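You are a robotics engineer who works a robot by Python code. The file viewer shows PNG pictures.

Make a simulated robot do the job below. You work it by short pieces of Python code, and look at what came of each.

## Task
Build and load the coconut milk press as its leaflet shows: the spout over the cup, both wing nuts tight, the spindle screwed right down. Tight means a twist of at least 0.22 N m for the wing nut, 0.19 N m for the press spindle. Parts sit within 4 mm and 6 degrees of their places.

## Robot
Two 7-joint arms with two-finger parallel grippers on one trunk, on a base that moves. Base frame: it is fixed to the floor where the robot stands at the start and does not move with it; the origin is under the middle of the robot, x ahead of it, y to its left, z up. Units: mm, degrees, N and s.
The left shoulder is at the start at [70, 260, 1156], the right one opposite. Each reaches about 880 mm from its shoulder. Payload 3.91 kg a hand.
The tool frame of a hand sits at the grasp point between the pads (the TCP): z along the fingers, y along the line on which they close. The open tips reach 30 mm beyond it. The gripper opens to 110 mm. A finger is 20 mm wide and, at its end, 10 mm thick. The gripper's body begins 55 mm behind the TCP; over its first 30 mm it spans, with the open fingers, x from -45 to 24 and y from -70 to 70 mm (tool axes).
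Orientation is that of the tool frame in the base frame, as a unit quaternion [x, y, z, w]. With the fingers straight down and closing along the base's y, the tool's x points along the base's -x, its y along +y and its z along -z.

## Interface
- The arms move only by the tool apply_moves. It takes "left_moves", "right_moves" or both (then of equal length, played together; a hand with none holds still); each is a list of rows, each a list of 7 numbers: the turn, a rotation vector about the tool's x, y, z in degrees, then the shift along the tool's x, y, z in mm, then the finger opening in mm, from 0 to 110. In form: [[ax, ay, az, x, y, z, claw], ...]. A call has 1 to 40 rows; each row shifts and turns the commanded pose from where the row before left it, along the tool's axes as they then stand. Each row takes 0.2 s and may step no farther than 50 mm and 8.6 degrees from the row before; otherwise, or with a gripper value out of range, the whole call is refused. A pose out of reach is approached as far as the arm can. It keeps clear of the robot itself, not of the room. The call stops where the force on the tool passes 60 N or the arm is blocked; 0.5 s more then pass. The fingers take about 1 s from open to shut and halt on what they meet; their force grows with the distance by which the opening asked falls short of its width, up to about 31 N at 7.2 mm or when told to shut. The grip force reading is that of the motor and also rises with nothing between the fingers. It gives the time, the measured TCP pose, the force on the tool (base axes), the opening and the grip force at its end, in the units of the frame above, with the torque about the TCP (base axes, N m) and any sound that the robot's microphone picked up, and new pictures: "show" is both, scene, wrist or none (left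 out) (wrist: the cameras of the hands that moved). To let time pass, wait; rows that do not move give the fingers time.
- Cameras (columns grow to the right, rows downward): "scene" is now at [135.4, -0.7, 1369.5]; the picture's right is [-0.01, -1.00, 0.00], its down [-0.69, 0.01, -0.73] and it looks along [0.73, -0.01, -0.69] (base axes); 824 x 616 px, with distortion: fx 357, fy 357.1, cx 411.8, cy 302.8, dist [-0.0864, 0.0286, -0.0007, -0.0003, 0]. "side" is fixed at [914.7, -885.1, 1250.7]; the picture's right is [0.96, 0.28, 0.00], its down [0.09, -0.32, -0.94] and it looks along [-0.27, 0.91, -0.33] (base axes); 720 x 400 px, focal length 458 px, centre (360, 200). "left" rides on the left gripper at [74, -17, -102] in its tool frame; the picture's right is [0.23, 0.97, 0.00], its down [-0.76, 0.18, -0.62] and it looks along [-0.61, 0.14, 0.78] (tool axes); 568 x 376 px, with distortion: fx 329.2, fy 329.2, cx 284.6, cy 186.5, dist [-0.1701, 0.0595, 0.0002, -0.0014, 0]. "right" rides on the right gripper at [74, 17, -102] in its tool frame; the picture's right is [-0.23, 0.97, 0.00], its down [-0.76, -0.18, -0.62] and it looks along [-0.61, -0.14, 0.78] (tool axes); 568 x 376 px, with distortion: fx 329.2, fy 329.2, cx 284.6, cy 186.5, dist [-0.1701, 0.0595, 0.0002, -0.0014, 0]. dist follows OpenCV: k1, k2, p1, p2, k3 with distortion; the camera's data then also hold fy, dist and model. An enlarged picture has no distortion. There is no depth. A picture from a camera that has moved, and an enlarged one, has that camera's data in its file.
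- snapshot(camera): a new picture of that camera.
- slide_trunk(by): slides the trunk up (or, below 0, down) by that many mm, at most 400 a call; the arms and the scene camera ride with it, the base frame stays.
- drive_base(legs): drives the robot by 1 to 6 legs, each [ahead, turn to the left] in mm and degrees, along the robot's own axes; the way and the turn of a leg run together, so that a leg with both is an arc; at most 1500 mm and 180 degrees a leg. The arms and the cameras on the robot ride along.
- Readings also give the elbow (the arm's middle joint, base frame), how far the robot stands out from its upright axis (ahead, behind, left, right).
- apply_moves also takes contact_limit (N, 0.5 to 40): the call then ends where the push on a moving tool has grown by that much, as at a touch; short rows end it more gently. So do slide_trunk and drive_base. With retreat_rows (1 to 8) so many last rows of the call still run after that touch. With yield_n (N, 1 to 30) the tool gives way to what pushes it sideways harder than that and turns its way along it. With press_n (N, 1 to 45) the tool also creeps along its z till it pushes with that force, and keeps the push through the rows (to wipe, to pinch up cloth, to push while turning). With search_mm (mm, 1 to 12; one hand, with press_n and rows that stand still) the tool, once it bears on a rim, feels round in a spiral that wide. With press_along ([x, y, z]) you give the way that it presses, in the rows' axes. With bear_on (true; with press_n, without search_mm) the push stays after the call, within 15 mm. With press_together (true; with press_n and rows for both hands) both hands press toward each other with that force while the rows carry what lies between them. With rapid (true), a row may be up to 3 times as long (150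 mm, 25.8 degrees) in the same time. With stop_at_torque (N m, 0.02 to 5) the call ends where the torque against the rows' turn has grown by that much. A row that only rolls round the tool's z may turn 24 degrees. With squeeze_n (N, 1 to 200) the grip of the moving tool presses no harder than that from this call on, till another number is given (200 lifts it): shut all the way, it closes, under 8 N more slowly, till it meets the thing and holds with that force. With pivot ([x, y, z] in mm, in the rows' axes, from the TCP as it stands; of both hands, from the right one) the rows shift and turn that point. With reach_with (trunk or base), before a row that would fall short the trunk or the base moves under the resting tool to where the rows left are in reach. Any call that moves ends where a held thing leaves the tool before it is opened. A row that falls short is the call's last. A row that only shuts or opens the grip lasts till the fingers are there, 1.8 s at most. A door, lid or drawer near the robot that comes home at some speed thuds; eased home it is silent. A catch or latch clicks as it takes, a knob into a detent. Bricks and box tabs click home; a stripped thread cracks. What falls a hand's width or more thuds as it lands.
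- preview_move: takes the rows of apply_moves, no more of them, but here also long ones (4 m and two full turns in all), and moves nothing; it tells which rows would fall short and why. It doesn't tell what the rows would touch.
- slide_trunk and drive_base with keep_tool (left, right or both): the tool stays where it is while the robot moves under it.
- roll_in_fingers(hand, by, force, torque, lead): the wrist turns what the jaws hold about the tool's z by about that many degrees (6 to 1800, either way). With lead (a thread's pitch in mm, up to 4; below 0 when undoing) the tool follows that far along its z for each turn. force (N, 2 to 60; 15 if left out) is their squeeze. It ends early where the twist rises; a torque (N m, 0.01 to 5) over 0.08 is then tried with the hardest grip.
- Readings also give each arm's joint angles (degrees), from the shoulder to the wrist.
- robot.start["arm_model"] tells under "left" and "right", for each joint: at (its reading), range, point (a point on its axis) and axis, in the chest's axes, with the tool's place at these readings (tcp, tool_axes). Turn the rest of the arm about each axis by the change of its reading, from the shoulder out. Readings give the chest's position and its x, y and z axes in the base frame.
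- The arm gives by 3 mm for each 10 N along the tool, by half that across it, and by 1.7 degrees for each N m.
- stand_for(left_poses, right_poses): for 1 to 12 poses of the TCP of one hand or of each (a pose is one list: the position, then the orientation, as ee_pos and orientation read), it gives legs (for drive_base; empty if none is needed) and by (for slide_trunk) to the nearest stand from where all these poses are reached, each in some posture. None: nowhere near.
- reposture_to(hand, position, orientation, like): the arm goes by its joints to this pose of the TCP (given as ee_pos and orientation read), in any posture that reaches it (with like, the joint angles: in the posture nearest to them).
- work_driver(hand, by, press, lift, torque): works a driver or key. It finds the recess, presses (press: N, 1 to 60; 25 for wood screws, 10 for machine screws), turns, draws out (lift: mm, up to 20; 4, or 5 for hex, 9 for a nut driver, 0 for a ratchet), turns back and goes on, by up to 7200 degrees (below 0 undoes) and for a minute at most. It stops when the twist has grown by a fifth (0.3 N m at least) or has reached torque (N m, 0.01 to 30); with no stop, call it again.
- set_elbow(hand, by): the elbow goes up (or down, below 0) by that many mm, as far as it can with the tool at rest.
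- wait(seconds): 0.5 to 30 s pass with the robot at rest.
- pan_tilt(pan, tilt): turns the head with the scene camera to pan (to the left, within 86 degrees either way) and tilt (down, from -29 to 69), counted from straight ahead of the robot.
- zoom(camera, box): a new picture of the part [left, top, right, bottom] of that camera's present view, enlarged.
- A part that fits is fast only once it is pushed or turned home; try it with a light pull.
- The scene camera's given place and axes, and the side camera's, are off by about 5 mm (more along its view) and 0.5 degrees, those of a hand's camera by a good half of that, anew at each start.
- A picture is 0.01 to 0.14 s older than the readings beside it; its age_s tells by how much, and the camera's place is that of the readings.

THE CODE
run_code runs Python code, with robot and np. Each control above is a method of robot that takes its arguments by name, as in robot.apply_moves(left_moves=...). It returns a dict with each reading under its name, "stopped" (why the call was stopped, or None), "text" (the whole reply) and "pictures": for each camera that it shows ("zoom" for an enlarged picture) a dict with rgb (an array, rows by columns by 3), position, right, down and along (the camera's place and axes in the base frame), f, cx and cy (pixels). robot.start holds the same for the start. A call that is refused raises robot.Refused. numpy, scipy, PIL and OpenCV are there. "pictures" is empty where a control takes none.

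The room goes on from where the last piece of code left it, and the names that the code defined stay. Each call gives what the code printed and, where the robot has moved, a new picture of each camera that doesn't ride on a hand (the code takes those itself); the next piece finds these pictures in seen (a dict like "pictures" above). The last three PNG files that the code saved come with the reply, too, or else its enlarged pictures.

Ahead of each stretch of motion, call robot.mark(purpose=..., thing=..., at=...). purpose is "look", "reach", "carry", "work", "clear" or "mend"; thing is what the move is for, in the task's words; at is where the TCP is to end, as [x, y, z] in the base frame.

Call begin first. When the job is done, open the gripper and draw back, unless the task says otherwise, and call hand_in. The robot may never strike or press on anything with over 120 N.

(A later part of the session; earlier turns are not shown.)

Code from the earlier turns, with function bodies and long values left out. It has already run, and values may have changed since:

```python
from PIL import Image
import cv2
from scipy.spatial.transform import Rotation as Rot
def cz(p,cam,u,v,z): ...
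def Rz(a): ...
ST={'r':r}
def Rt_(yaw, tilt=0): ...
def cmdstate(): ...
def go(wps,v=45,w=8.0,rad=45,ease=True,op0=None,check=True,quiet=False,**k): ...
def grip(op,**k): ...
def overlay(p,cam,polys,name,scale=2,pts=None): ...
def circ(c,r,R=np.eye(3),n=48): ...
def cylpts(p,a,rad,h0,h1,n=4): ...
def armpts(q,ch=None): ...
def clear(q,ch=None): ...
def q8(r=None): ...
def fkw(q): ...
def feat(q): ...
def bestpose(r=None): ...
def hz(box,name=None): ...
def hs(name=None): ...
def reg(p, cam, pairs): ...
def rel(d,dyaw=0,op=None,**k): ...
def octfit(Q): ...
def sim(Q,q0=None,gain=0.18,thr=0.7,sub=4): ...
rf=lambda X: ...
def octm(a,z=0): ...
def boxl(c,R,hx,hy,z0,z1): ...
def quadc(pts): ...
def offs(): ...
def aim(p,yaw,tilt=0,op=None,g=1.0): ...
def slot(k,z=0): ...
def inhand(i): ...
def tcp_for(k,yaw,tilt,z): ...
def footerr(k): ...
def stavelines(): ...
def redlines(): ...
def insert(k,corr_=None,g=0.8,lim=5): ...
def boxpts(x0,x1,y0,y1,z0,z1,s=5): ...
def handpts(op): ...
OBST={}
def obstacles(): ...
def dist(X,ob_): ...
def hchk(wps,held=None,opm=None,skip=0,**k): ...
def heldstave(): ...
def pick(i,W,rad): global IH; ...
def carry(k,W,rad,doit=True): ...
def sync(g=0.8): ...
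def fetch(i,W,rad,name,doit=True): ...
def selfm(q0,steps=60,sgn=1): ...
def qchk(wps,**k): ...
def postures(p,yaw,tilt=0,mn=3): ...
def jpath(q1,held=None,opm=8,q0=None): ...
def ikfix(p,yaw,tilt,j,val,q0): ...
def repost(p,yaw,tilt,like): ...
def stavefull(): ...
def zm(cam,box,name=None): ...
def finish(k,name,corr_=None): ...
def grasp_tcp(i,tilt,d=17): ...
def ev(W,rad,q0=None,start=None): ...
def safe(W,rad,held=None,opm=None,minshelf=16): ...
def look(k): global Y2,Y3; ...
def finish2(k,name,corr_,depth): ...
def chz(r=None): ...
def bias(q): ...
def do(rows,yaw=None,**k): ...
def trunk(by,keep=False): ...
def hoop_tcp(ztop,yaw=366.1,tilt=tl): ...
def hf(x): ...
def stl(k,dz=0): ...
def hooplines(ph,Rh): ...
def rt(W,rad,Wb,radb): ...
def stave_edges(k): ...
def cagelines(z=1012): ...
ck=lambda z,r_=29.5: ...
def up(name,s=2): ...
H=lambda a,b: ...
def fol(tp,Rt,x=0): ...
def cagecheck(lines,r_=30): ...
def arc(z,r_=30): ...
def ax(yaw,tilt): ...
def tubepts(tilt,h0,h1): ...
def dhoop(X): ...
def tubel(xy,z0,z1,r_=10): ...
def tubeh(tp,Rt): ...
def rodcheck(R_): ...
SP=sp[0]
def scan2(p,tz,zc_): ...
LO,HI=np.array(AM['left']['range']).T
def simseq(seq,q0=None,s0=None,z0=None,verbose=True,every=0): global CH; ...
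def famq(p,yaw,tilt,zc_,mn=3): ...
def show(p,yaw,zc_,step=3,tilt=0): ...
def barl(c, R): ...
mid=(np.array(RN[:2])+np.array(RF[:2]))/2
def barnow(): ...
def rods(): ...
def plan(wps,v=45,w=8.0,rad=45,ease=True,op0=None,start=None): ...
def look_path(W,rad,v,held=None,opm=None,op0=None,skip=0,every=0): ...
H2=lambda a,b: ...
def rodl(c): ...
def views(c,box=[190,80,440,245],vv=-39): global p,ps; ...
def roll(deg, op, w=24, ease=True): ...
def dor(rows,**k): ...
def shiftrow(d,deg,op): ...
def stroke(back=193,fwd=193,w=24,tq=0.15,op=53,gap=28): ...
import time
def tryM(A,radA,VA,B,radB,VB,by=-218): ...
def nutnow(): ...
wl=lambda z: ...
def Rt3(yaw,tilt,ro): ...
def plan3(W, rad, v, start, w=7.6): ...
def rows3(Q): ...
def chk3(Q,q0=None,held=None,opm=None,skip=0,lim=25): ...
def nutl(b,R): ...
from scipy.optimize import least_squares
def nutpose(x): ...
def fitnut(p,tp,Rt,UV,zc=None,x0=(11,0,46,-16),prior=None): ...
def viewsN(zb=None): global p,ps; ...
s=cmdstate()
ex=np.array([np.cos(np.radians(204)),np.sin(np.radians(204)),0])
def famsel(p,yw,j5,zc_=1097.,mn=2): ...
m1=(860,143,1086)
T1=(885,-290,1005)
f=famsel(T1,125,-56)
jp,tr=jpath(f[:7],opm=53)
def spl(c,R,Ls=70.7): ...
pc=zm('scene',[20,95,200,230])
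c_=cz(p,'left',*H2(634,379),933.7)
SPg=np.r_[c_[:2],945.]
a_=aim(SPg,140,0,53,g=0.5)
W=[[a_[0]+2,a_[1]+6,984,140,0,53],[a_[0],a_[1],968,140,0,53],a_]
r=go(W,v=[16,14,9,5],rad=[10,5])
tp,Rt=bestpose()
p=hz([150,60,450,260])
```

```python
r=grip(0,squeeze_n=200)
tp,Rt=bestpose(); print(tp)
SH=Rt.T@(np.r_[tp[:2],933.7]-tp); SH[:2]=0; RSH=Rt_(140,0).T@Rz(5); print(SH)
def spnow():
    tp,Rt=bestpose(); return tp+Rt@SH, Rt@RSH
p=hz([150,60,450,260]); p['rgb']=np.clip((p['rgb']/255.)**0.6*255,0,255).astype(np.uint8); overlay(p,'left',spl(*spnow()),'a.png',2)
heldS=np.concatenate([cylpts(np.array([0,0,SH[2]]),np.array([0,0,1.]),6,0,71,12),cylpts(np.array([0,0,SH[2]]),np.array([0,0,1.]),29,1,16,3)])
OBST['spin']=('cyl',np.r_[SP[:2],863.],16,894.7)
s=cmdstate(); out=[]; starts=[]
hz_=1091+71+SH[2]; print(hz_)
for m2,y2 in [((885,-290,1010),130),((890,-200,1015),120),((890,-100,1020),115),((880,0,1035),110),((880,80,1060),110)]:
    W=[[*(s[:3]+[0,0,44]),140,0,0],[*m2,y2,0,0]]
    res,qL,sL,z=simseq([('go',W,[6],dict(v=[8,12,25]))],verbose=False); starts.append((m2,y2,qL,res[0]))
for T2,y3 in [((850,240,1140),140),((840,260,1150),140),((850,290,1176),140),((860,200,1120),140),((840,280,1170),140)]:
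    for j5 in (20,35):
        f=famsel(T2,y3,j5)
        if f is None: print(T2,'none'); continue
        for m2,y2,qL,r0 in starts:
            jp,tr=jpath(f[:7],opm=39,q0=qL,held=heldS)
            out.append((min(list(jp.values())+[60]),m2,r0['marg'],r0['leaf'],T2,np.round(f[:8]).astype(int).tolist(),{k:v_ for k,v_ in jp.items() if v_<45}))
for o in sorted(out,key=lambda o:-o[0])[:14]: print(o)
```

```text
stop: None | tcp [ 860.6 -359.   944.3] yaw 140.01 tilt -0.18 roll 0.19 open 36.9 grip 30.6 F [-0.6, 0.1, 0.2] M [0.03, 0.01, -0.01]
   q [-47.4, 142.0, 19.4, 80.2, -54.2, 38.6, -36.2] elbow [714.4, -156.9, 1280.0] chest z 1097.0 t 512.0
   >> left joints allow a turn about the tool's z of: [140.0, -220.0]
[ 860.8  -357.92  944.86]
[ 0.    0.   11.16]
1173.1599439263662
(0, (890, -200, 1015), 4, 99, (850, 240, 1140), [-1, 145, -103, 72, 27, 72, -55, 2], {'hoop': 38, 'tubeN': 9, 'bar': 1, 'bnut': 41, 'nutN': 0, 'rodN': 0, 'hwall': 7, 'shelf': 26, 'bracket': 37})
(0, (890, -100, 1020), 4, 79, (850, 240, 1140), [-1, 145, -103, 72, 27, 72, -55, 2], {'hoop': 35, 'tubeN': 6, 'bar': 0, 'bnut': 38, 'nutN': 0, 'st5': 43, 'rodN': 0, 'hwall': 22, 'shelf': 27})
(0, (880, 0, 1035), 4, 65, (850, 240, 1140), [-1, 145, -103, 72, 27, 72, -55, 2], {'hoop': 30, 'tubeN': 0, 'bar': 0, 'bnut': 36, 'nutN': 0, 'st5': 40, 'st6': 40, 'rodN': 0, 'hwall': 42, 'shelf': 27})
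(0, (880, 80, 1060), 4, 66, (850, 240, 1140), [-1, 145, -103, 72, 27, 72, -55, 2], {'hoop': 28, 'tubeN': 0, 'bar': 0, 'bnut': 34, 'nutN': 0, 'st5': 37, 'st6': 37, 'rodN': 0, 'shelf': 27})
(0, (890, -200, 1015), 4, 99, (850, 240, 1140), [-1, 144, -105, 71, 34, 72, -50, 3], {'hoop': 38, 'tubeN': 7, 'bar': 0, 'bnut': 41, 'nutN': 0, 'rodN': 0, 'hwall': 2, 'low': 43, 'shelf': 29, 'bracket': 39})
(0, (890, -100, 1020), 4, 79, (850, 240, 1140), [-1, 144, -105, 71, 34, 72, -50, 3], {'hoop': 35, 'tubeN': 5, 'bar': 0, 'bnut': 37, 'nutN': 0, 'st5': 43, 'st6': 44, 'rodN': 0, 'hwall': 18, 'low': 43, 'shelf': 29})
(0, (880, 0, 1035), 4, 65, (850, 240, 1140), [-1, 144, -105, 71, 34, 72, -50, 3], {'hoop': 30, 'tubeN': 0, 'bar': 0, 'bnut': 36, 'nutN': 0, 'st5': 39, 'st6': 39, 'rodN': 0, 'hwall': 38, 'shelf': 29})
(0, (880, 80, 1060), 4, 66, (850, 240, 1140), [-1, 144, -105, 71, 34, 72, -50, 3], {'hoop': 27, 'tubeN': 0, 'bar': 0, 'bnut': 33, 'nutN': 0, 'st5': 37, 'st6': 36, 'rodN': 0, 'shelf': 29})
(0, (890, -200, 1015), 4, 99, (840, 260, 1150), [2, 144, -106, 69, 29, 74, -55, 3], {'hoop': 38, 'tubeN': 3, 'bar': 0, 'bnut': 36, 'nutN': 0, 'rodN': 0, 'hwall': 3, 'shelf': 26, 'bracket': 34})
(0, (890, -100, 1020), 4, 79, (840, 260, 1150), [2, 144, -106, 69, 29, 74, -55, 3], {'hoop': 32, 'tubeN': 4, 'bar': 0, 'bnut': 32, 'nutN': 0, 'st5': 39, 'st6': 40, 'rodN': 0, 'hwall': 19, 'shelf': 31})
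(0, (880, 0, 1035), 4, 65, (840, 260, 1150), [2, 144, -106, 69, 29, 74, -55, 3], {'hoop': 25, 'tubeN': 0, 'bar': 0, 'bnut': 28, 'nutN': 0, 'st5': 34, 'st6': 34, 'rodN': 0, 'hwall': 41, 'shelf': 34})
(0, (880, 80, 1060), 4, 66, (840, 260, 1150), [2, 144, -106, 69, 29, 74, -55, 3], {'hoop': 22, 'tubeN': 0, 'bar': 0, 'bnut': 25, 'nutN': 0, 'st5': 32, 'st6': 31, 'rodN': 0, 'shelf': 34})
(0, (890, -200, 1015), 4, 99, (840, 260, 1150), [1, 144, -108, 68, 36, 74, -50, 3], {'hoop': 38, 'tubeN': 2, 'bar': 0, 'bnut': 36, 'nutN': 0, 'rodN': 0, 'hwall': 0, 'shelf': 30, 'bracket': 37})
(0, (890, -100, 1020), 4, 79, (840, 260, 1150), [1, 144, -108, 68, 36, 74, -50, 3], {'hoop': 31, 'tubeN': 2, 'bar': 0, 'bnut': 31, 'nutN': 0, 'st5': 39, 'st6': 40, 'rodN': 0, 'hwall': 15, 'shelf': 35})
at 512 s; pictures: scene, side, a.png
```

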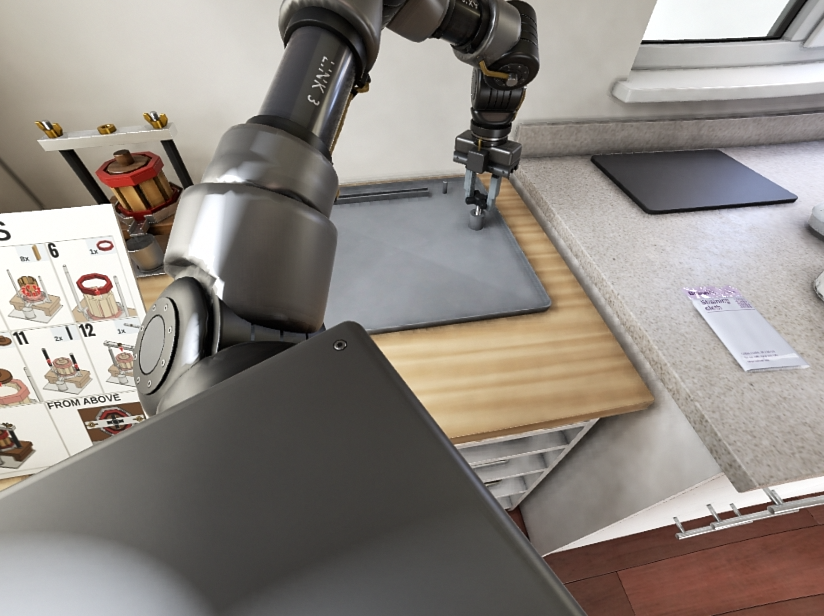

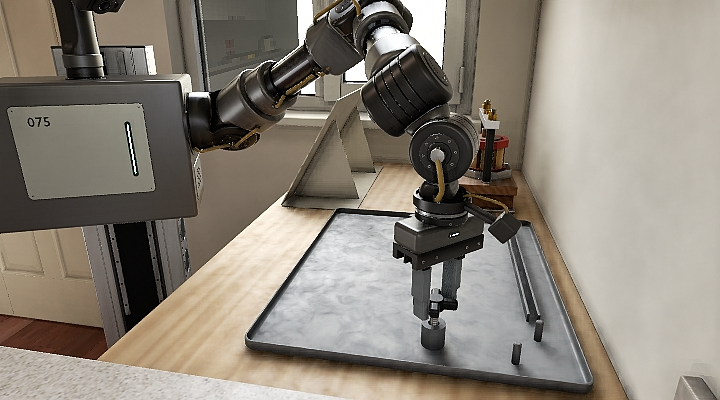

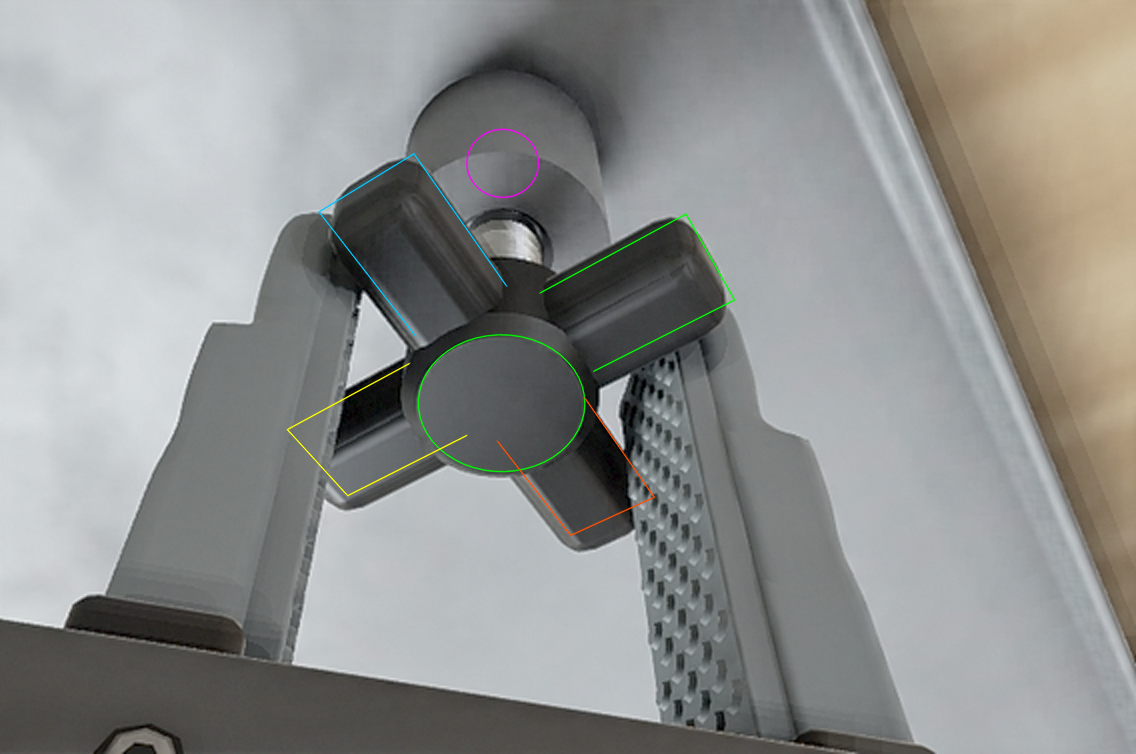

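```python
out=[]
for T2,y3 in [((860,143,1086),110),((865,120,1080),110),((875,100,1075),110),((860,143,1086),140)]:
    for j5 in (25,40,55):
        f=famsel(T2,y3,j5,mn=1)
        if f is None: print(T2,'none'); continue
        W2=[[835,225,1120,140,0,0],[848,296,1178,140,0,0],[mid[0]-14,mid[1],1177,140,0,0],[mid[0],mid[1],1175,140,0,0]]
        res2,q2,s2,z=simseq([('go',W2,[40,25,6],dict(v=[15,28,20,12,7]))],q0=f[:7],s0=[*T2,y3,0,0],verbose=False)
        for m2,y2,qL,r0 in starts[:3]:
            jp,tr=jpath(f[:7],opm=39,q0=qL,held=heldS)
            out.append((min(list(jp.values())+[60]),m2,T2,y3,np.round(f[:8]).astype(int).tolist(),{k:v_ for k,v_ in jp.items() if v_<45},{k:res2[0][k] for k in ('err','shelf','leaf','marg','end')}))
for o in sorted(out,key=lambda o:-o[0])[:16]: print(o)
```

```text
(0, (885, -290, 1010), (860, 143, 1086), 110, [-25, 144, -108, 83, 64, 51, -60, 3], {'rack': 7, 'traytop': 19, 'bar': 28, 'rimB': 36, 'nutN': 30, 'hwall': 17, 'low': 0, 'shelf': 40}, {'err': 0.1, 'shelf': 34, 'leaf': 35, 'marg': 2, 'end': [15, 127, -103, 29, 35, 99, -43]})
(0, (885, -290, 1010), (860, 143, 1086), 110, [-25, 144, -108, 83, 64, 51, -60, 3], {'rack': 7, 'traytop': 19, 'bar': 28, 'rimB': 36, 'nutN': 30, 'hwall': 17, 'low': 0, 'shelf': 40}, {'err': 0.1, 'shelf': 34, 'leaf': 35, 'marg': 2, 'end': [15, 127, -103, 29, 35, 99, -43]})
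(0, (885, -290, 1010), (860, 143, 1086), 110, [-25, 144, -108, 83, 64, 51, -60, 3], {'rack': 7, 'traytop': 19, 'bar': 28, 'rimB': 36, 'nutN': 30, 'hwall': 17, 'low': 0, 'shelf': 40}, {'err': 0.1, 'shelf': 34, 'leaf': 35, 'marg': 2, 'end': [15, 127, -103, 29, 35, 99, -43]})
(-1, (890, -100, 1020), (860, 143, 1086), 110, [-25, 144, -108, 83, 64, 51, -60, 3], {'rack': 9, 'traytop': 17, 'tubeN': 44, 'bar': 28, 'nutN': 20, 'rodN': 35, 'hwall': 42, 'low': -1, 'shelf': 40}, {'err': 0.1, 'shelf': 34, 'leaf': 35, 'marg': 2, 'end': [15, 127, -103, 29, 35, 99, -43]})
(-1, (890, -100, 1020), (860, 143, 1086), 110, [-25, 144, -108, 83, 64, 51, -60, 3], {'rack': 9, 'traytop': 17, 'tubeN': 44, 'bar': 28, 'nutN': 20, 'rodN': 35, 'hwall': 42, 'low': -1, 'shelf': 40}, {'err': 0.1, 'shelf': 34, 'leaf': 35, 'marg': 2, 'end': [15, 127, -103, 29, 35, 99, -43]})
(-1, (890, -100, 1020), (860, 143, 1086), 110, [-25, 144, -108, 83, 64, 51, -60, 3], {'rack': 9, 'traytop': 17, 'tubeN': 44, 'bar': 28, 'nutN': 20, 'rodN': 35, 'hwall': 42, 'low': -1, 'shelf': 40}, {'err': 0.1, 'shelf': 34, 'leaf': 35, 'marg': 2, 'end': [15, 127, -103, 29, 35, 99, -43]})
(-1, (885, -290, 1010), (860, 143, 1086), 140, [-25, 144, -108, 83, 64, 51, -30, 3], {'rack': 7, 'traytop': 19, 'tubeN': 43, 'bar': 25, 'rimB': 36, 'nutN': 23, 'rodN': 35, 'hwall': -1, 'low': 0, 'shelf': 40}, {'err': 0.1, 'shelf': 33, 'leaf': 33, 'marg': 3, 'end': [16, 127, -102, 28, 37, 100, -42]})
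(-1, (890, -100, 1020), (860, 143, 1086), 140, [-25, 144, -108, 83, 64, 51, -30, 3], {'rack': 9, 'traytop': 17, 'tubeN': 38, 'bar': 19, 'nutN': 6, 'rodN': 21, 'hwall': 24, 'low': -1, 'shelf': 40}, {'err': 0.1, 'shelf': 33, 'leaf': 33, 'marg': 3, 'end': [16, 127, -102, 28, 37, 100, -42]})
(-1, (885, -290, 1010), (860, 143, 1086), 140, [-25, 144, -108, 83, 64, 51, -30, 3], {'rack': 7, 'traytop': 19, 'tubeN': 43, 'bar': 25, 'rimB': 36, 'nutN': 23, 'rodN': 35, 'hwall': -1, 'low': 0, 'shelf': 40}, {'err': 0.1, 'shelf': 33, 'leaf': 33, 'marg': 3, 'end': [16, 127, -102, 28, 37, 100, -42]})
(-1, (890, -100, 1020), (860, 143, 1086), 140, [-25, 144, -108, 83, 64, 51, -30, 3], {'rack': 9, 'traytop': 17, 'tubeN': 38, 'bar': 19, 'nutN': 6, 'rodN': 21, 'hwall': 24, 'low': -1, 'shelf': 40}, {'err': 0.1, 'shelf': 33, 'leaf': 33, 'marg': 3, 'end': [16, 127, -102, 28, 37, 100, -42]})
(-1, (885, -290, 1010), (860, 143, 1086), 140, [-25, 144, -108, 83, 64, 51, -30, 3], {'rack': 7, 'traytop': 19, 'tubeN': 43, 'bar': 25, 'rimB': 36, 'nutN': 23, 'rodN': 35, 'hwall': -1, 'low': 0, 'shelf': 40}, {'err': 0.1, 'shelf': 33, 'leaf': 33, 'marg': 3, 'end': [16, 127, -102, 28, 37, 100, -42]})
(-1, (890, -100, 1020), (860, 143, 1086), 140, [-25, 144, -108, 83, 64, 51, -30, 3], {'rack': 9, 'traytop': 17, 'tubeN': 38, 'bar': 19, 'nutN': 6, 'rodN': 21, 'hwall': 24, 'low': -1, 'shelf': 40}, {'err': 0.1, 'shelf': 33, 'leaf': 33, 'marg': 3, 'end': [16, 127, -102, 28, 37, 100, -42]})
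(-8, (890, -200, 1015), (860, 143, 1086), 110, [-25, 144, -108, 83, 64, 51, -60, 3], {'rack': 0, 'traytop': 10, 'bar': 28, 'nutN': 30, 'rodN': 43, 'hwall': 30, 'low': -8, 'shelf': 40}, {'err': 0.1, 'shelf': 34, 'leaf': 35, 'marg': 2, 'end': [15, 127, -103, 29, 35, 99, -43]})
(-8, (890, -200, 1015), (860, 143, 1086), 110, [-25, 144, -108, 83, 64, 51, -60, 3], {'rack': 0, 'traytop': 10, 'bar': 28, 'nutN': 30, 'rodN': 43, 'hwall': 30, 'low': -8, 'shelf': 40}, {'err': 0.1, 'shelf': 34, 'leaf': 35, 'marg': 2, 'end': [15, 127, -103, 29, 35, 99, -43]})
(-8, (890, -200, 1015), (860, 143, 1086), 110, [-25, 144, -108, 83, 64, 51, -60, 3], {'rack': 0, 'traytop': 10, 'bar': 28, 'nutN': 30, 'rodN': 43, 'hwall': 30, 'low': -8, 'shelf': 40}, {'err': 0.1, 'shelf': 34, 'leaf': 35, 'marg': 2, 'end': [15, 127, -103, 29, 35, 99, -43]})
(-8, (890, -200, 1015), (860, 143, 1086), 140, [-25, 144, -108, 83, 64, 51, -30, 3], {'rack': 0, 'traytop': 10, 'tubeN': 41, 'bar': 25, 'nutN': 14, 'rodN': 28, 'hwall': 11, 'low': -8, 'shelf': 40}, {'err': 0.1, 'shelf': 33, 'leaf': 33, 'marg': 3, 'end': [16, 127, -102, 28, 37, 100, -42]})
at 512 s; pictures: none, as the robot has not moved
```

```python
def ik5(p,yw,j5,seed):
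    R=Rt_(yw,0); p=np.array(p,float); idx=[0,1,2,3,5,6]
    def res(x):
        q=np.zeros(7); q[idx]=x; q[4]=j5; pp,RR=fkw(q); return np.r_[pp-p,200*Rot.from_matrix(RR@R.T).as_rotvec()]
    x0=np.array(seed,float)[idx]; o=least_squares(res,x0); q=np.zeros(7); q[idx]=o.x; q[4]=j5
    return (q if o.cost<1e-3 and np.minimum(q-LO,HI-q).min()>=2 else None)
t0=time.time(); s=cmdstate(); starts=[]
for mids,y2 in [([(890,-200,1020)],110),([(885,-60,1030)],90),([(885,-60,1030),(865,60,1045)],70),([(885,-60,1030),(830,170,1070)],60),([(885,-60,1030),(835,130,1050),(810,230,1090)],60)]:
    ys=np.linspace(140,y2,len(mids)+1)[1:]
    W=[[*(s[:3]+[0,0,44]),140,0,0]]+[[*m,y,0,0] for m,y in zip(mids,ys)]
    res,qL,sL,z=simseq([('go',W,[6]+[50]*(len(mids)-1),dict(v=[8,12]+[30]*len(mids)))],verbose=False); starts.append((mids,y2,qL,res[0])); print(mids,res[0])
out=[]
for T2 in [(880,100,1075),(865,140,1085),(850,175,1095),(830,215,1100),(820,250,1120),(825,290,1150),(845,296,1176)]:
  for y3 in (50,):
    for j5 in (15,30):
        q=ik5(T2,y3,j5,[-5,142,-100,75,j5,65,-140])
        if q is None: print(T2,j5,'none'); continue
        for mids,y2,qL,r0 in starts:
            jp,tr=jpath(q,opm=39,q0=qL,held=heldS)
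            out.append((min(list(jp.values())+[60]),mids[-1],T2,np.round(q).astype(int).tolist(),{k:v_ for k,v_ in jp.items() if v_<45}))
for o in sorted(out,key=lambda o:-o[0])[:14]: print(o)
print(time.time()-t0)
```

```text
[(890, -200, 1020)] {'n': 13, 'err': 0.1, 'shelf': 93, 'leaf': 101, 'wall': 141, 'low': 1052, 'marg': 4, 'end': [-22, 133, 2, 87, -65, 40, -85], 'z': 1098}
[(885, -60, 1030)] {'n': 20, 'err': 0.1, 'shelf': 85, 'leaf': 73, 'wall': 129, 'low': 1052, 'marg': 4, 'end': [0, 131, -24, 93, -64, 40, -117], 'z': 1098}
[(885, -60, 1030), (865, 60, 1045)] {'n': 24, 'err': 0.1, 'shelf': 72, 'leaf': 65, 'wall': 131, 'low': 1052, 'marg': 4, 'end': [14, 137, -47, 94, -60, 43, -150], 'z': 1098}
[(885, -60, 1030), (830, 170, 1070)] {'n': 28, 'err': 0.1, 'shelf': 56, 'leaf': 63, 'wall': 133, 'low': 1052, 'marg': 2, 'end': [18, 145, -67, 91, -50, 50, -172], 'z': 1098}
[(885, -60, 1030), (835, 130, 1050), (810, 230, 1090)] {'n': 30, 'err': 6.3, 'shelf': 50, 'leaf': 59, 'wall': 133, 'low': 1052, 'marg': 0, 'end': [11, 147, -84, 85, -31, 61, -172], 'z': 1098}
(880, 100, 1075) 15 none
(880, 100, 1075) 30 none
(865, 140, 1085) 15 none
(865, 140, 1085) 30 none
(850, 175, 1095) 15 none
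(850, 175, 1095) 30 none
(830, 215, 1100) 15 none
(830, 215, 1100) 30 none
(820, 250, 1120) 15 none
(820, 250, 1120) 30 none
(19, (810, 230, 1090), (825, 290, 1150), [6, 145, -106, 69, 15, 75, -159], {'hoop': 19, 'bar': 24, 'bnut': 30, 'nutN': 30, 'st4': 29, 'st5': 28})
(17, (810, 230, 1090), (845, 296, 1176), [7, 142, -105, 58, 15, 83, -157], {'hoop': 18, 'knob': 38, 'tubeN': 41, 'bar': 17, 'bnut': 24, 'nutN': 22, 'st4': 32, 'st5': 27, 'st6': 44, 'rodN': 39, 'shelf': 39})
(13, (810, 230, 1090), (825, 290, 1150), [5, 143, -111, 67, 30, 75, -148], {'hoop': 13, 'knob': 43, 'tubeN': 42, 'bar': 18, 'bnut': 25, 'nutN': 26, 'st4': 25, 'st5': 22, 'st6': 44, 'rodN': 43})
(12, (810, 230, 1090), (845, 296, 1176), [8, 141, -108, 56, 30, 83, -144], {'hoop': 15, 'knob': 34, 'tubeN': 37, 'bar': 12, 'bnut': 20, 'nutN': 16, 'st4': 32, 'st5': 25, 'st6': 37, 'rodN': 33, 'shelf': 44})
(0, (890, -200, 1020), (825, 290, 1150), [6, 145, -106, 69, 15, 75, -159], {'hoop': 30, 'knob': 42, 'tubeN': 0, 'bar': 0, 'bnut': 28, 'nutN': 0, 'st5': 39, 'st6': 38, 'rodN': 0, 'hwall': 42, 'shelf': 28, 'bracket': 34})
(0, (885, -60, 1030), (825, 290, 1150), [6, 145, -106, 69, 15, 75, -159], {'hoop': 16, 'knob': 40, 'tubeN': 0, 'bar': 0, 'bnut': 21, 'nutN': 0, 'st4': 36, 'st5': 26, 'st6': 25, 'rodN': 0, 'shelf': 40})
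(0, (865, 60, 1045), (825, 290, 1150), [6, 145, -106, 69, 15, 75, -159], {'hoop': 9, 'knob': 40, 'tubeN': 0, 'bar': 0, 'bnut': 20, 'nutN': 0, 'st4': 31, 'st5': 18, 'st6': 24, 'rodN': 0})
(0, (830, 170, 1070), (825, 290, 1150), [6, 145, -106, 69, 15, 75, -159], {'hoop': 10, 'knob': 42, 'tubeN': 11, 'bar': 4, 'bnut': 22, 'nutN': 0, 'st4': 28, 'st5': 20, 'st6': 30, 'rodN': 14})
(0, (890, -200, 1020), (825, 290, 1150), [5, 143, -111, 67, 30, 75, -148], {'hoop': 29, 'knob': 40, 'tubeN': 0, 'bar': 0, 'bnut': 26, 'nutN': 0, 'st5': 39, 'st6': 36, 'rodN': 0, 'hwall': 33, 'shelf': 34, 'bracket': 39})
(0, (885, -60, 1030), (825, 290, 1150), [5, 143, -111, 67, 30, 75, -148], {'hoop': 14, 'knob': 37, 'tubeN': 0, 'bar': 0, 'bnut': 18, 'nutN': 0, 'st4': 36, 'st5': 24, 'st6': 23, 'rodN': 0})
(0, (865, 60, 1045), (825, 290, 1150), [5, 143, -111, 67, 30, 75, -148], {'hoop': 7, 'knob': 36, 'tubeN': 0, 'bar': 0, 'bnut': 15, 'nutN': 0, 'st4': 31, 'st5': 15, 'st6': 18, 'rodN': 0})
(0, (830, 170, 1070), (825, 290, 1150), [5, 143, -111, 67, 30, 75, -148], {'hoop': 5, 'knob': 36, 'tubeN': 2, 'bar': 0, 'bnut': 16, 'nutN': 0, 'st4': 27, 'st5': 15, 'st6': 21, 'rodN': 5})
(0, (890, -200, 1020), (845, 296, 1176), [7, 142, -105, 58, 15, 83, -157], {'tubeN': 1, 'bar': 0, 'bnut': 21, 'nutN': 0, 'rodN': 0, 'hwall': 28, 'shelf': 16, 'bracket': 17})
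(0, (885, -60, 1030), (845, 296, 1176), [7, 142, -105, 58, 15, 83, -157], {'hoop': 33, 'knob': 38, 'tubeN': 0, 'bar': 0, 'bnut': 22, 'nutN': 0, 'st6': 40, 'rodN': 0, 'shelf': 29, 'bracket': 35})
10.658123016357422
at 512 s; pictures: none, as the robot has not moved
```

```python
s=cmdstate()
for y2 in (95,70):
  for mids in ([(885,-60,1030),(842,150,1060),(822,250,1125),(828,295,1174)],[(885,-60,1030),(842,150,1060),(815,265,1120),(815,305,1174)]):
    ys=np.linspace(140,y2,len(mids)+1)[1:]
    W=[[*(s[:3]+[0,0,44]),140,0,0]]+[[*m,y,0,0] for m,y in zip(mids,ys)]
    rad=[6,80,50,30]; V=[8,12,42,35,25,12]
    qL,sL=look_path(W,rad,V,held=heldS,opm=37,skip=30); print('   end',{k:int(x) for k,x in clear(qL).items()})
    simseq([('go',[[mid[0],mid[1],1172,y2,0,0]],1,dict(v=15))],q0=qL,s0=sL)
    for T2 in [(860,298,1177),(880,299,1177),(897,299,1177)]:
        for j5 in (10,22):
            q=ik5(T2,y2,j5,[5,135,-100,50,j5,85,-120])
            jp,tr=jpath(q,opm=37,q0=qL,held=heldS); print('      ',T2,np.round(q).astype(int),jp,np.round(tr[12,:3]))
```

```text
go {'n': 31, 'err': 0.1, 'shelf': 1, 'leaf': 58, 'wall': 133, 'low': 1052, 'marg': 3, 'end': [7, 141, -91, 57, -45, 81, -161], 'z': 1098}
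   hand: {'bar': 24.6, 'nutN': 20.3, 'held-spin': 11.6}
31 rows: every row is in reach
   end {'shelf': 6, 'bracket': 27, 'leaflet': 74, 'wall': 152}
go {'n': 6, 'err': 0.1, 'shelf': 5, 'leaf': 54, 'wall': 82, 'low': 1054, 'marg': 7, 'end': [2, 128, -95, 34, -28, 95, -147], 'z': 1098}
       (860, 298, 1177) [   7  139 -102   53   10   85 -115] {'knob': 57, 'bar': 23, 'bnut': 20, 'nutF': 59, 'shelf': 6, 'bracket': 27} [ 852.  302. 1176.]
       (860, 298, 1177) [   9  138 -105   52   22   86 -105] {'knob': 57, 'bar': 21, 'bnut': 18, 'nutF': 56, 'shelf': 6, 'bracket': 27} [ 856.  304. 1176.]
       (880, 299, 1177) [   8  135 -101   46   10   89 -113] {'knob': 54, 'bar': 17, 'bnut': 9, 'nutF': 56, 'shelf': 6, 'bracket': 27, 'leaflet': 59} [ 864.  302. 1176.]
       (880, 299, 1177) [  10  134 -103   44   22   90 -103] {'knob': 54, 'bar': 17, 'bnut': 9, 'nutF': 55, 'shelf': 6, 'bracket': 27, 'leaflet': 55} [ 868.  303. 1176.]
       (897, 299, 1177) [   8  131 -100   38   10   93 -112] {'knob': 54, 'bar': 17, 'bnut': 9, 'nutF': 57, 'nutN': 56, 'shelf': 6, 'bracket': 27, 'leaflet': 51} [ 875.  301. 1176.]
       (897, 299, 1177) [  11  130 -102   35   22   94 -101] {'knob': 54, 'bar': 17, 'bnut': 9, 'nutF': 57, 'nutN': 55, 'shelf': 6, 'bracket': 27, 'leaflet': 47} [ 880.  301. 1177.]
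go {'n': 31, 'err': 0.1, 'shelf': 10, 'leaf': 58, 'wall': 133, 'low': 1052, 'marg': 3, 'end': [8, 142, -93, 59, -45, 80, -162], 'z': 1098}
   hand: {'nutN': 20.8, 'held-spin': 11.8}
31 rows: every row is in reach
   end {'shelf': 17, 'bracket': 42, 'leaflet': 74, 'wall': 164}
go {'n': 7, 'err': 0.1, 'shelf': 11, 'leaf': 54, 'wall': 81, 'low': 1054, 'marg': 5, 'end': [2, 128, -95, 34, -28, 95, -146], 'z': 1098}
       (860, 298, 1177) [   7  139 -102   53   10   85 -115] {'knob': 57, 'bar': 23, 'bnut': 20, 'nutF': 57, 'shelf': 17, 'bracket': 42} [ 846.  307. 1176.]
       (860, 298, 1177) [   9  138 -105   52   22   86 -105] {'knob': 57, 'bar': 22, 'bnut': 19, 'nutF': 54, 'shelf': 17, 'bracket': 42} [ 850.  309. 1176.]
       (880, 299, 1177) [   8  135 -101   46   10   89 -113] {'knob': 54, 'bar': 17, 'bnut': 9, 'nutF': 54, 'shelf': 17, 'bracket': 42, 'leaflet': 59} [ 858.  307. 1176.]
       (880, 299, 1177) [  10  134 -103   44   22   90 -103] {'knob': 54, 'bar': 17, 'bnut': 9, 'nutF': 52, 'shelf': 17, 'bracket': 42, 'leaflet': 55} [ 863.  308. 1177.]
       (897, 299, 1177) [   8  131 -100   38   10   93 -112] {'knob': 54, 'bar': 17, 'bnut': 9, 'nutF': 53, 'nutN': 57, 'shelf': 17, 'bracket': 42, 'leaflet': 51} [ 869.  306. 1177.]
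       (897, 299, 1177) [  11  130 -102   35   22   94 -101] {'knob': 54, 'bar': 17, 'bnut': 9, 'nutF': 53, 'nutN': 56, 'shelf': 17, 'bracket': 42, 'leaflet': 47} [ 875.  307. 1177.]
go {'n': 31, 'err': 0.1, 'shelf': 6, 'leaf': 59, 'wall': 133, 'low': 1052, 'marg': 2, 'end': [7, 143, -94, 62, -29, 80, -172], 'z': 1098}
   hand: {'nutN': 21.1, 'held-spin': 11.6}
31 rows: every row is in reach
   end {'shelf': 14, 'bracket': 43, 'leaflet': 78, 'wall': 152}
go {'n': 6, 'err': 0.1, 'shelf': 14, 'leaf': 54, 'wall': 81, 'low': 1055, 'marg': 4, 'end': [4, 131, -96, 38, -14, 92, -158], 'z': 1098}
       (860, 298, 1177) [   7  139 -102   53   10   85 -140] {'knob': 57, 'bar': 23, 'bnut': 20, 'shelf': 14, 'bracket': 43} [ 849.  299. 1176.]
       (860, 298, 1177) [   9  138 -105   52   22   86 -130] {'knob': 57, 'bar': 23, 'bnut': 20, 'shelf': 14, 'bracket': 43} [ 852.  300. 1176.]
       (880, 299, 1177) [   8  135 -101   46   10   89 -138] {'knob': 54, 'bar': 17, 'bnut': 9, 'nutF': 57, 'shelf': 14, 'bracket': 43, 'leaflet': 59} [ 861.  299. 1176.]
       (880, 299, 1177) [  10  134 -103   44   22   90 -128] {'knob': 54, 'bar': 17, 'bnut': 9, 'nutF': 57, 'shelf': 14, 'bracket': 43, 'leaflet': 55} [ 864.  299. 1177.]
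       (897, 299, 1177) [   8  131 -100   38   10   93 -137] {'knob': 54, 'bar': 17, 'bnut': 9, 'nutF': 57, 'nutN': 56, 'shelf': 14, 'bracket': 43, 'leaflet': 51} [ 871.  299. 1177.]
       (897, 299, 1177) [  11  130 -102   35   22   94 -126] {'knob': 54, 'bar': 17, 'bnut': 9, 'nutF': 57, 'nutN': 54, 'shelf': 14, 'bracket': 43, 'leaflet': 47} [ 876.  299. 1178.]
go {'n': 31, 'err': 0.1, 'shelf': 14, 'leaf': 59, 'wall': 133, 'low': 1052, 'marg': 2, 'end': [8, 144, -97, 63, -27, 80, -172], 'z': 1098}
   hand: {'nutN': 21.4, 'held-spin': 11.8}
31 rows: every row is in reach
   end {'shelf': 28, 'bracket': 60, 'leaflet': 79, 'wall': 164}
go {'n': 7, 'err': 0.1, 'shelf': 21, 'leaf': 54, 'wall': 81, 'low': 1055, 'marg': 3, 'end': [5, 131, -97, 39, -11, 92, -156], 'z': 1098}
       (860, 298, 1177) [   7  139 -102   53   10   85 -140] {'knob': 57, 'bar': 23, 'bnut': 20, 'shelf': 28} [ 843.  303. 1176.]
       (860, 298, 1177) [   9  138 -105   52   22   86 -130] {'knob': 57, 'bar': 23, 'bnut': 20, 'shelf': 28} [ 846.  304. 1176.]
       (880, 299, 1177) [   8  135 -101   46   10   89 -138] {'knob': 54, 'bar': 17, 'bnut': 9, 'nutF': 57, 'shelf': 28, 'bracket': 55, 'leaflet': 59} [ 854.  304. 1176.]
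       (880, 299, 1177) [  10  134 -103   44   22   90 -128] {'knob': 54, 'bar': 17, 'bnut': 9, 'nutF': 57, 'shelf': 28, 'leaflet': 55} [ 858.  304. 1177.]
       (897, 299, 1177) [   8  131 -100   38   10   93 -137] {'knob': 54, 'bar': 17, 'bnut': 9, 'nutF': 55, 'nutN': 57, 'shelf': 28, 'bracket': 50, 'leaflet': 51} [ 865.  304. 1177.]
       (897, 299, 1177) [  11  130 -102   35   22   94 -126] {'knob': 54, 'bar': 17, 'bnut': 9, 'nutF': 56, 'nutN': 56, 'shelf': 28, 'leaflet': 47} [ 870.  303. 1178.]
at 512 s; pictures: scene, side
```

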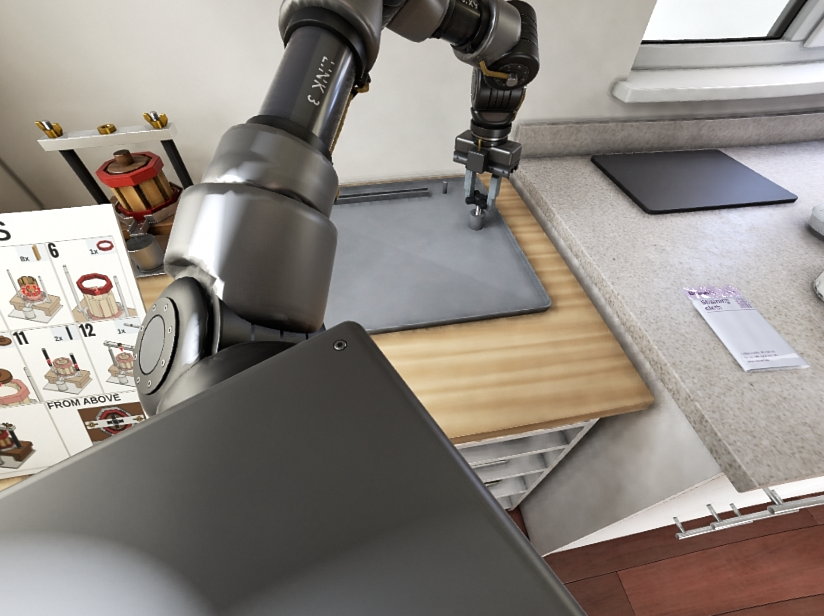

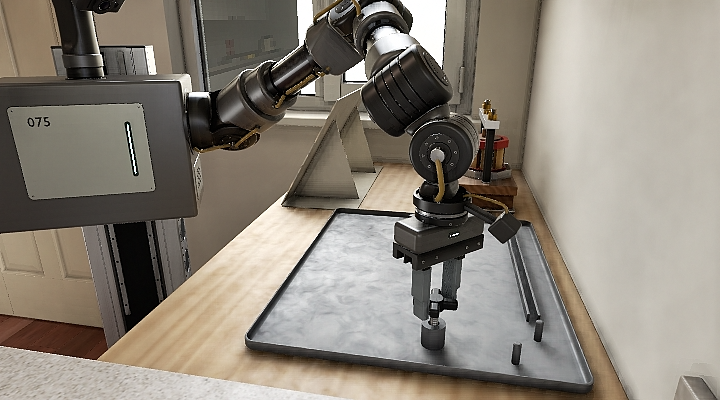

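```python
s=cmdstate(); out=[]
for yE in (55,45,35):
  for ya,yb in ((105,75),(95,60),(85,yE+5)):
    for m3,m4 in (((818,265,1112),(830,312,1172)),((822,275,1110),(845,318,1174))):
        W=[[*(s[:3]+[0,0,45]),140,0,0],[890,-60,1030,ya,0,0],[848,150,1060,yb,0,0],[*m3,yE+3,0,0],[*m4,yE,0,0],[mid[0]-14,mid[1]+3,1175,yE,0,0],[mid[0]-1,mid[1],1174,yE,0,0]]
        rad=[6,80,50,30,22,6]; V=[8,12,45,40,26,18,12,7]
        res,q,s_,z=simseq([('go',W,rad,dict(v=V))],verbose=False); r0=res[0]
        print(yE,ya,yb,m3,r0['n'],r0['err'],'shelf',r0['shelf'],'leaf',r0['leaf'],'marg',r0['marg'],r0['end'],int(clear(q)['shelf']))
```

```text
55 105 75 (818, 265, 1112) 34 0.2 shelf 34 leaf 53 marg 0 [7, 132, -99, 40, 2, 92, -159] 36
55 105 75 (822, 275, 1110) 34 0.2 shelf 35 leaf 53 marg 1 [7, 132, -99, 40, 2, 92, -160] 36
55 95 60 (818, 265, 1112) 34 0.4 shelf 34 leaf 53 marg 0 [7, 132, -99, 40, 2, 92, -159] 36
55 95 60 (822, 275, 1110) 34 0.2 shelf 35 leaf 53 marg 0 [7, 132, -99, 40, 2, 92, -160] 36
55 85 60 (818, 265, 1112) 34 0.4 shelf 34 leaf 53 marg 0 [7, 132, -99, 40, 2, 92, -159] 36
55 85 60 (822, 275, 1110) 34 0.2 shelf 35 leaf 53 marg 0 [7, 132, -99, 40, 2, 92, -160] 36
45 105 75 (818, 265, 1112) 34 1.7 shelf 43 leaf 51 marg 0 [9, 131, -101, 38, 14, 92, -158] 48
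45 105 75 (822, 275, 1110) 34 0.2 shelf 47 leaf 51 marg 0 [9, 131, -101, 38, 13, 92, -159] 48
45 95 60 (818, 265, 1112) 34 2.3 shelf 48 leaf 49 marg 0 [10, 131, -102, 37, 18, 93, -154] 53
45 95 60 (822, 275, 1110) 34 0.2 shelf 47 leaf 51 marg 0 [9, 131, -101, 38, 13, 92, -159] 48
45 85 50 (818, 265, 1112) 34 3.4 shelf 49 leaf 48 marg 0 [10, 131, -102, 37, 21, 93, -152] 56
45 85 50 (822, 275, 1110) 34 1.1 shelf 47 leaf 51 marg 0 [9, 131, -101, 38, 13, 92, -159] 48
35 105 75 (818, 265, 1112) 35 2.9 shelf 50 leaf 44 marg 0 [12, 130, -103, 34, 27, 95, -156] 65
35 105 75 (822, 275, 1110) 34 0.2 shelf 52 leaf 47 marg 0 [11, 130, -102, 36, 24, 94, -159] 60
35 95 60 (818, 265, 1112) 34 3.7 shelf 53 leaf 42 marg 0 [13, 129, -103, 33, 29, 95, -154] 67
35 95 60 (822, 275, 1110) 34 1.1 shelf 54 leaf 46 marg 0 [11, 130, -102, 36, 24, 94, -159] 60
35 85 40 (818, 265, 1112) 35 5.0 shelf 56 leaf 39 marg 0 [14, 128, -103, 31, 33, 97, -150] 72
35 85 40 (822, 275, 1110) 34 4.2 shelf 59 leaf 41 marg 0 [13, 129, -103, 33, 31, 96, -152] 70
at 512 s; pictures: none, as the robot has not moved
```

```python
robot.mark(purpose='carry',thing='press spindle',at=[float(mid[0]),float(mid[1]),1140.])
r=go([rel([0,0,42],0,0)],v=5,ease=False,contact_limit=6)
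c_,Rs=spnow(); print(c_)
ps=zm('side',[434-72,298-40,434+72,298+40]); overlay(ps,'side',spl(c_,Rs),'b.png',2)
p=hz([150,60,450,260]); p['rgb']=np.clip((p['rgb']/255.)**0.6*255,0,255).astype(np.uint8); overlay(p,'left',spl(c_,Rs),'a.png',2)
```

```text
stop: None | tcp [ 859.1 -356.9  987.2] yaw 140.01 tilt -0.18 roll 0.19 open 36.6 grip 30.7 F [-0.6, -0.4, -1.0] M [-0.04, -0.01, -0.03]
   q [-43.4, 144.3, 17.5, 78.4, -56.7, 43.4, -38.4] elbow [700.6, -156.8, 1304.7] chest z 1097.0 t 514.2
   >> left joints allow a turn about the tool's z of: [130.0, -220.0]
   meas-cmd [-0.75  0.62  0.77] [-0.03, 0.25, 0.01] right [156.9, -520.3, 1146.4]
[ 860.   -357.22  976.02]
at 514 s; pictures: scene, side, b.png, a.png
```

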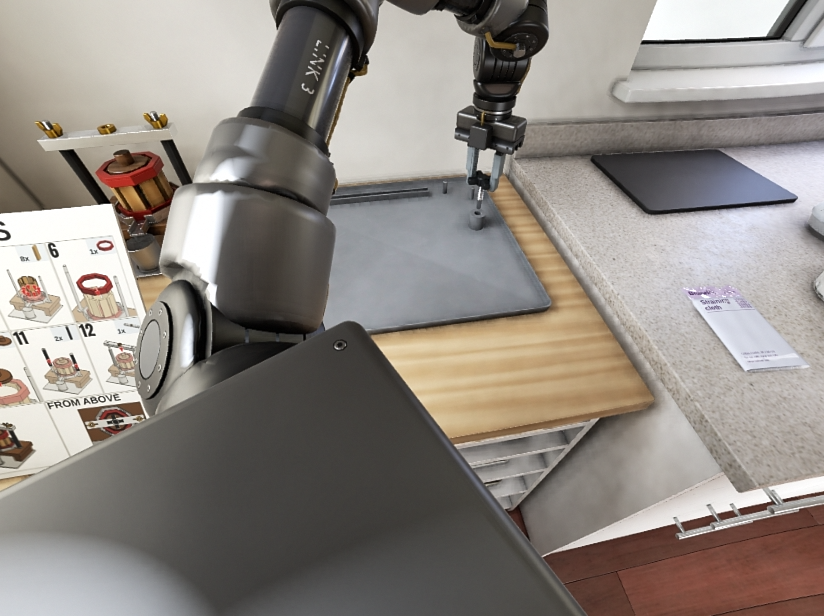

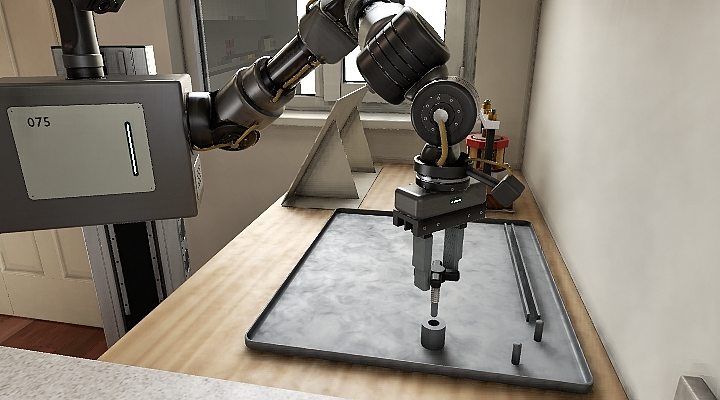

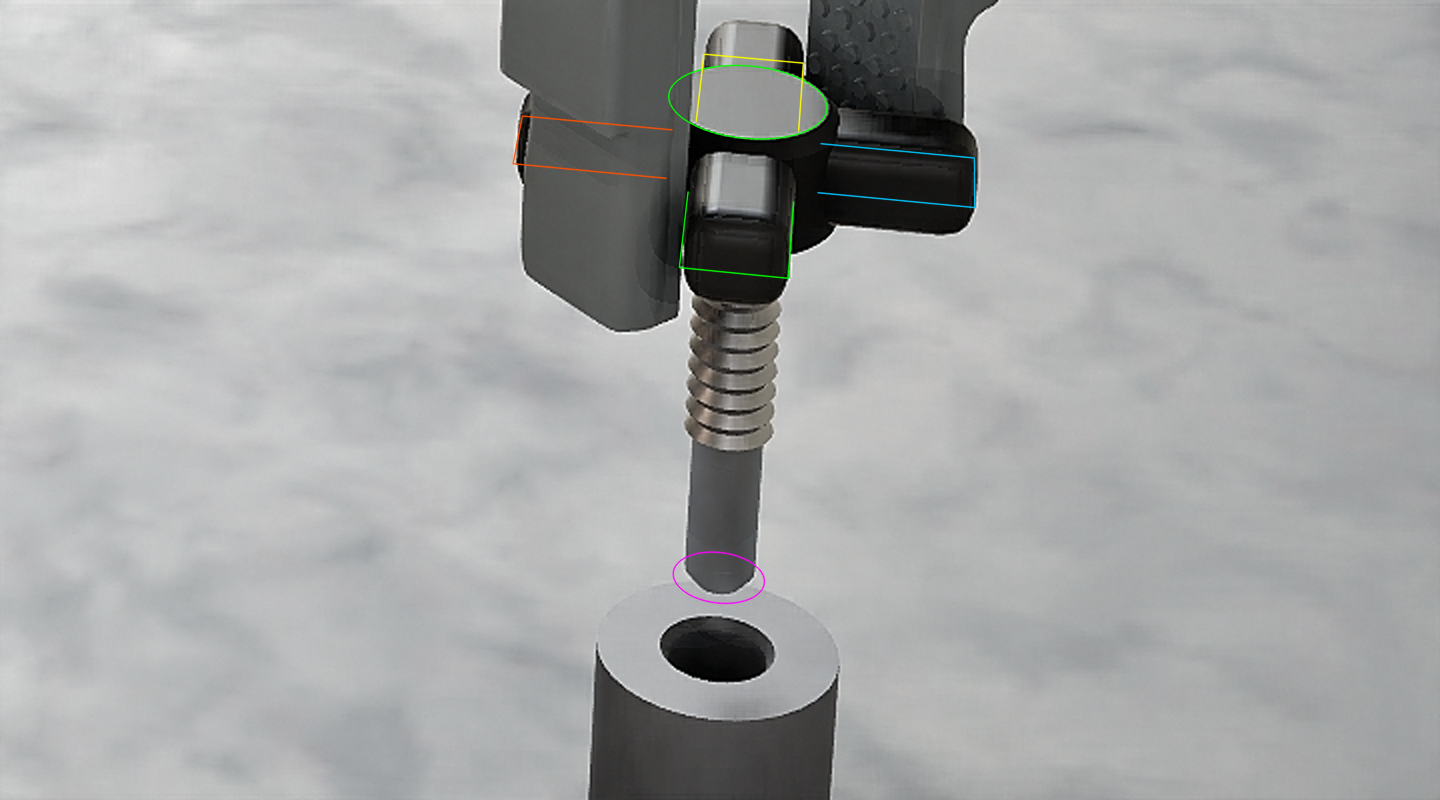

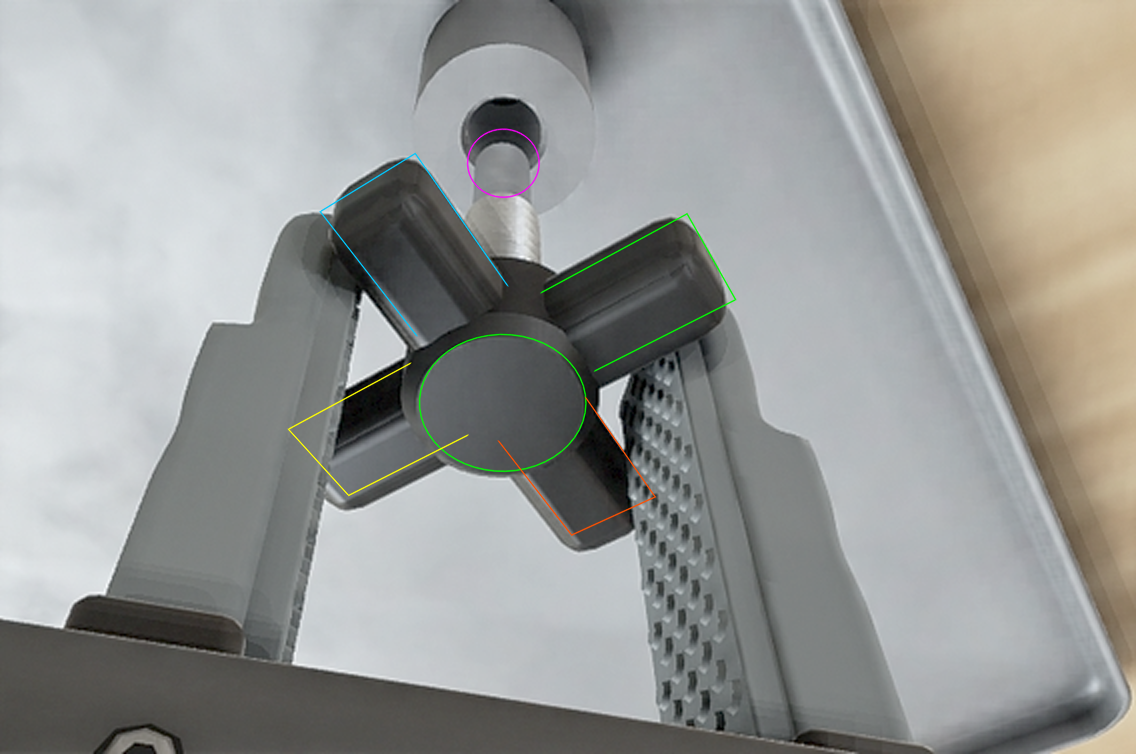

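```python
s=cmdstate(); yE=45
W=[[s[0]+3,s[1]+14,s[2]+12,138,0,0],[890,-60,1030,105,0,0],[848,150,1062,78,0,0],[822,275,1112,yE+5,0,0],[845,318,1176,yE,0,0],[mid[0]-14,mid[1]+3,1176,yE,0,0],[mid[0]-0.5,mid[1],1174.5,yE,0,0]]
rad=[8,80,50,30,22,6]; V=[10,18,45,40,26,18,12,7]
q,s_=look_path(W,rad,V,held=heldS,opm=37,skip=0)
```

```text
go {'n': 28, 'err': 0.2, 'shelf': 44, 'leaf': 51, 'wall': 87, 'low': 1054, 'marg': 0, 'end': [9, 131, -101, 38, 12, 92, -160], 'z': 1098}
   hand: {'bar': 19.8, 'nutN': 16.1, 'held-hoop': 21.3, 'held-spin': 9.6, 'held-bar': 15.3, 'held-bnut': 6.8, 'held-nutN': 19.8}
28 rows: every row is in reach
at 514 s; pictures: scene, side
```

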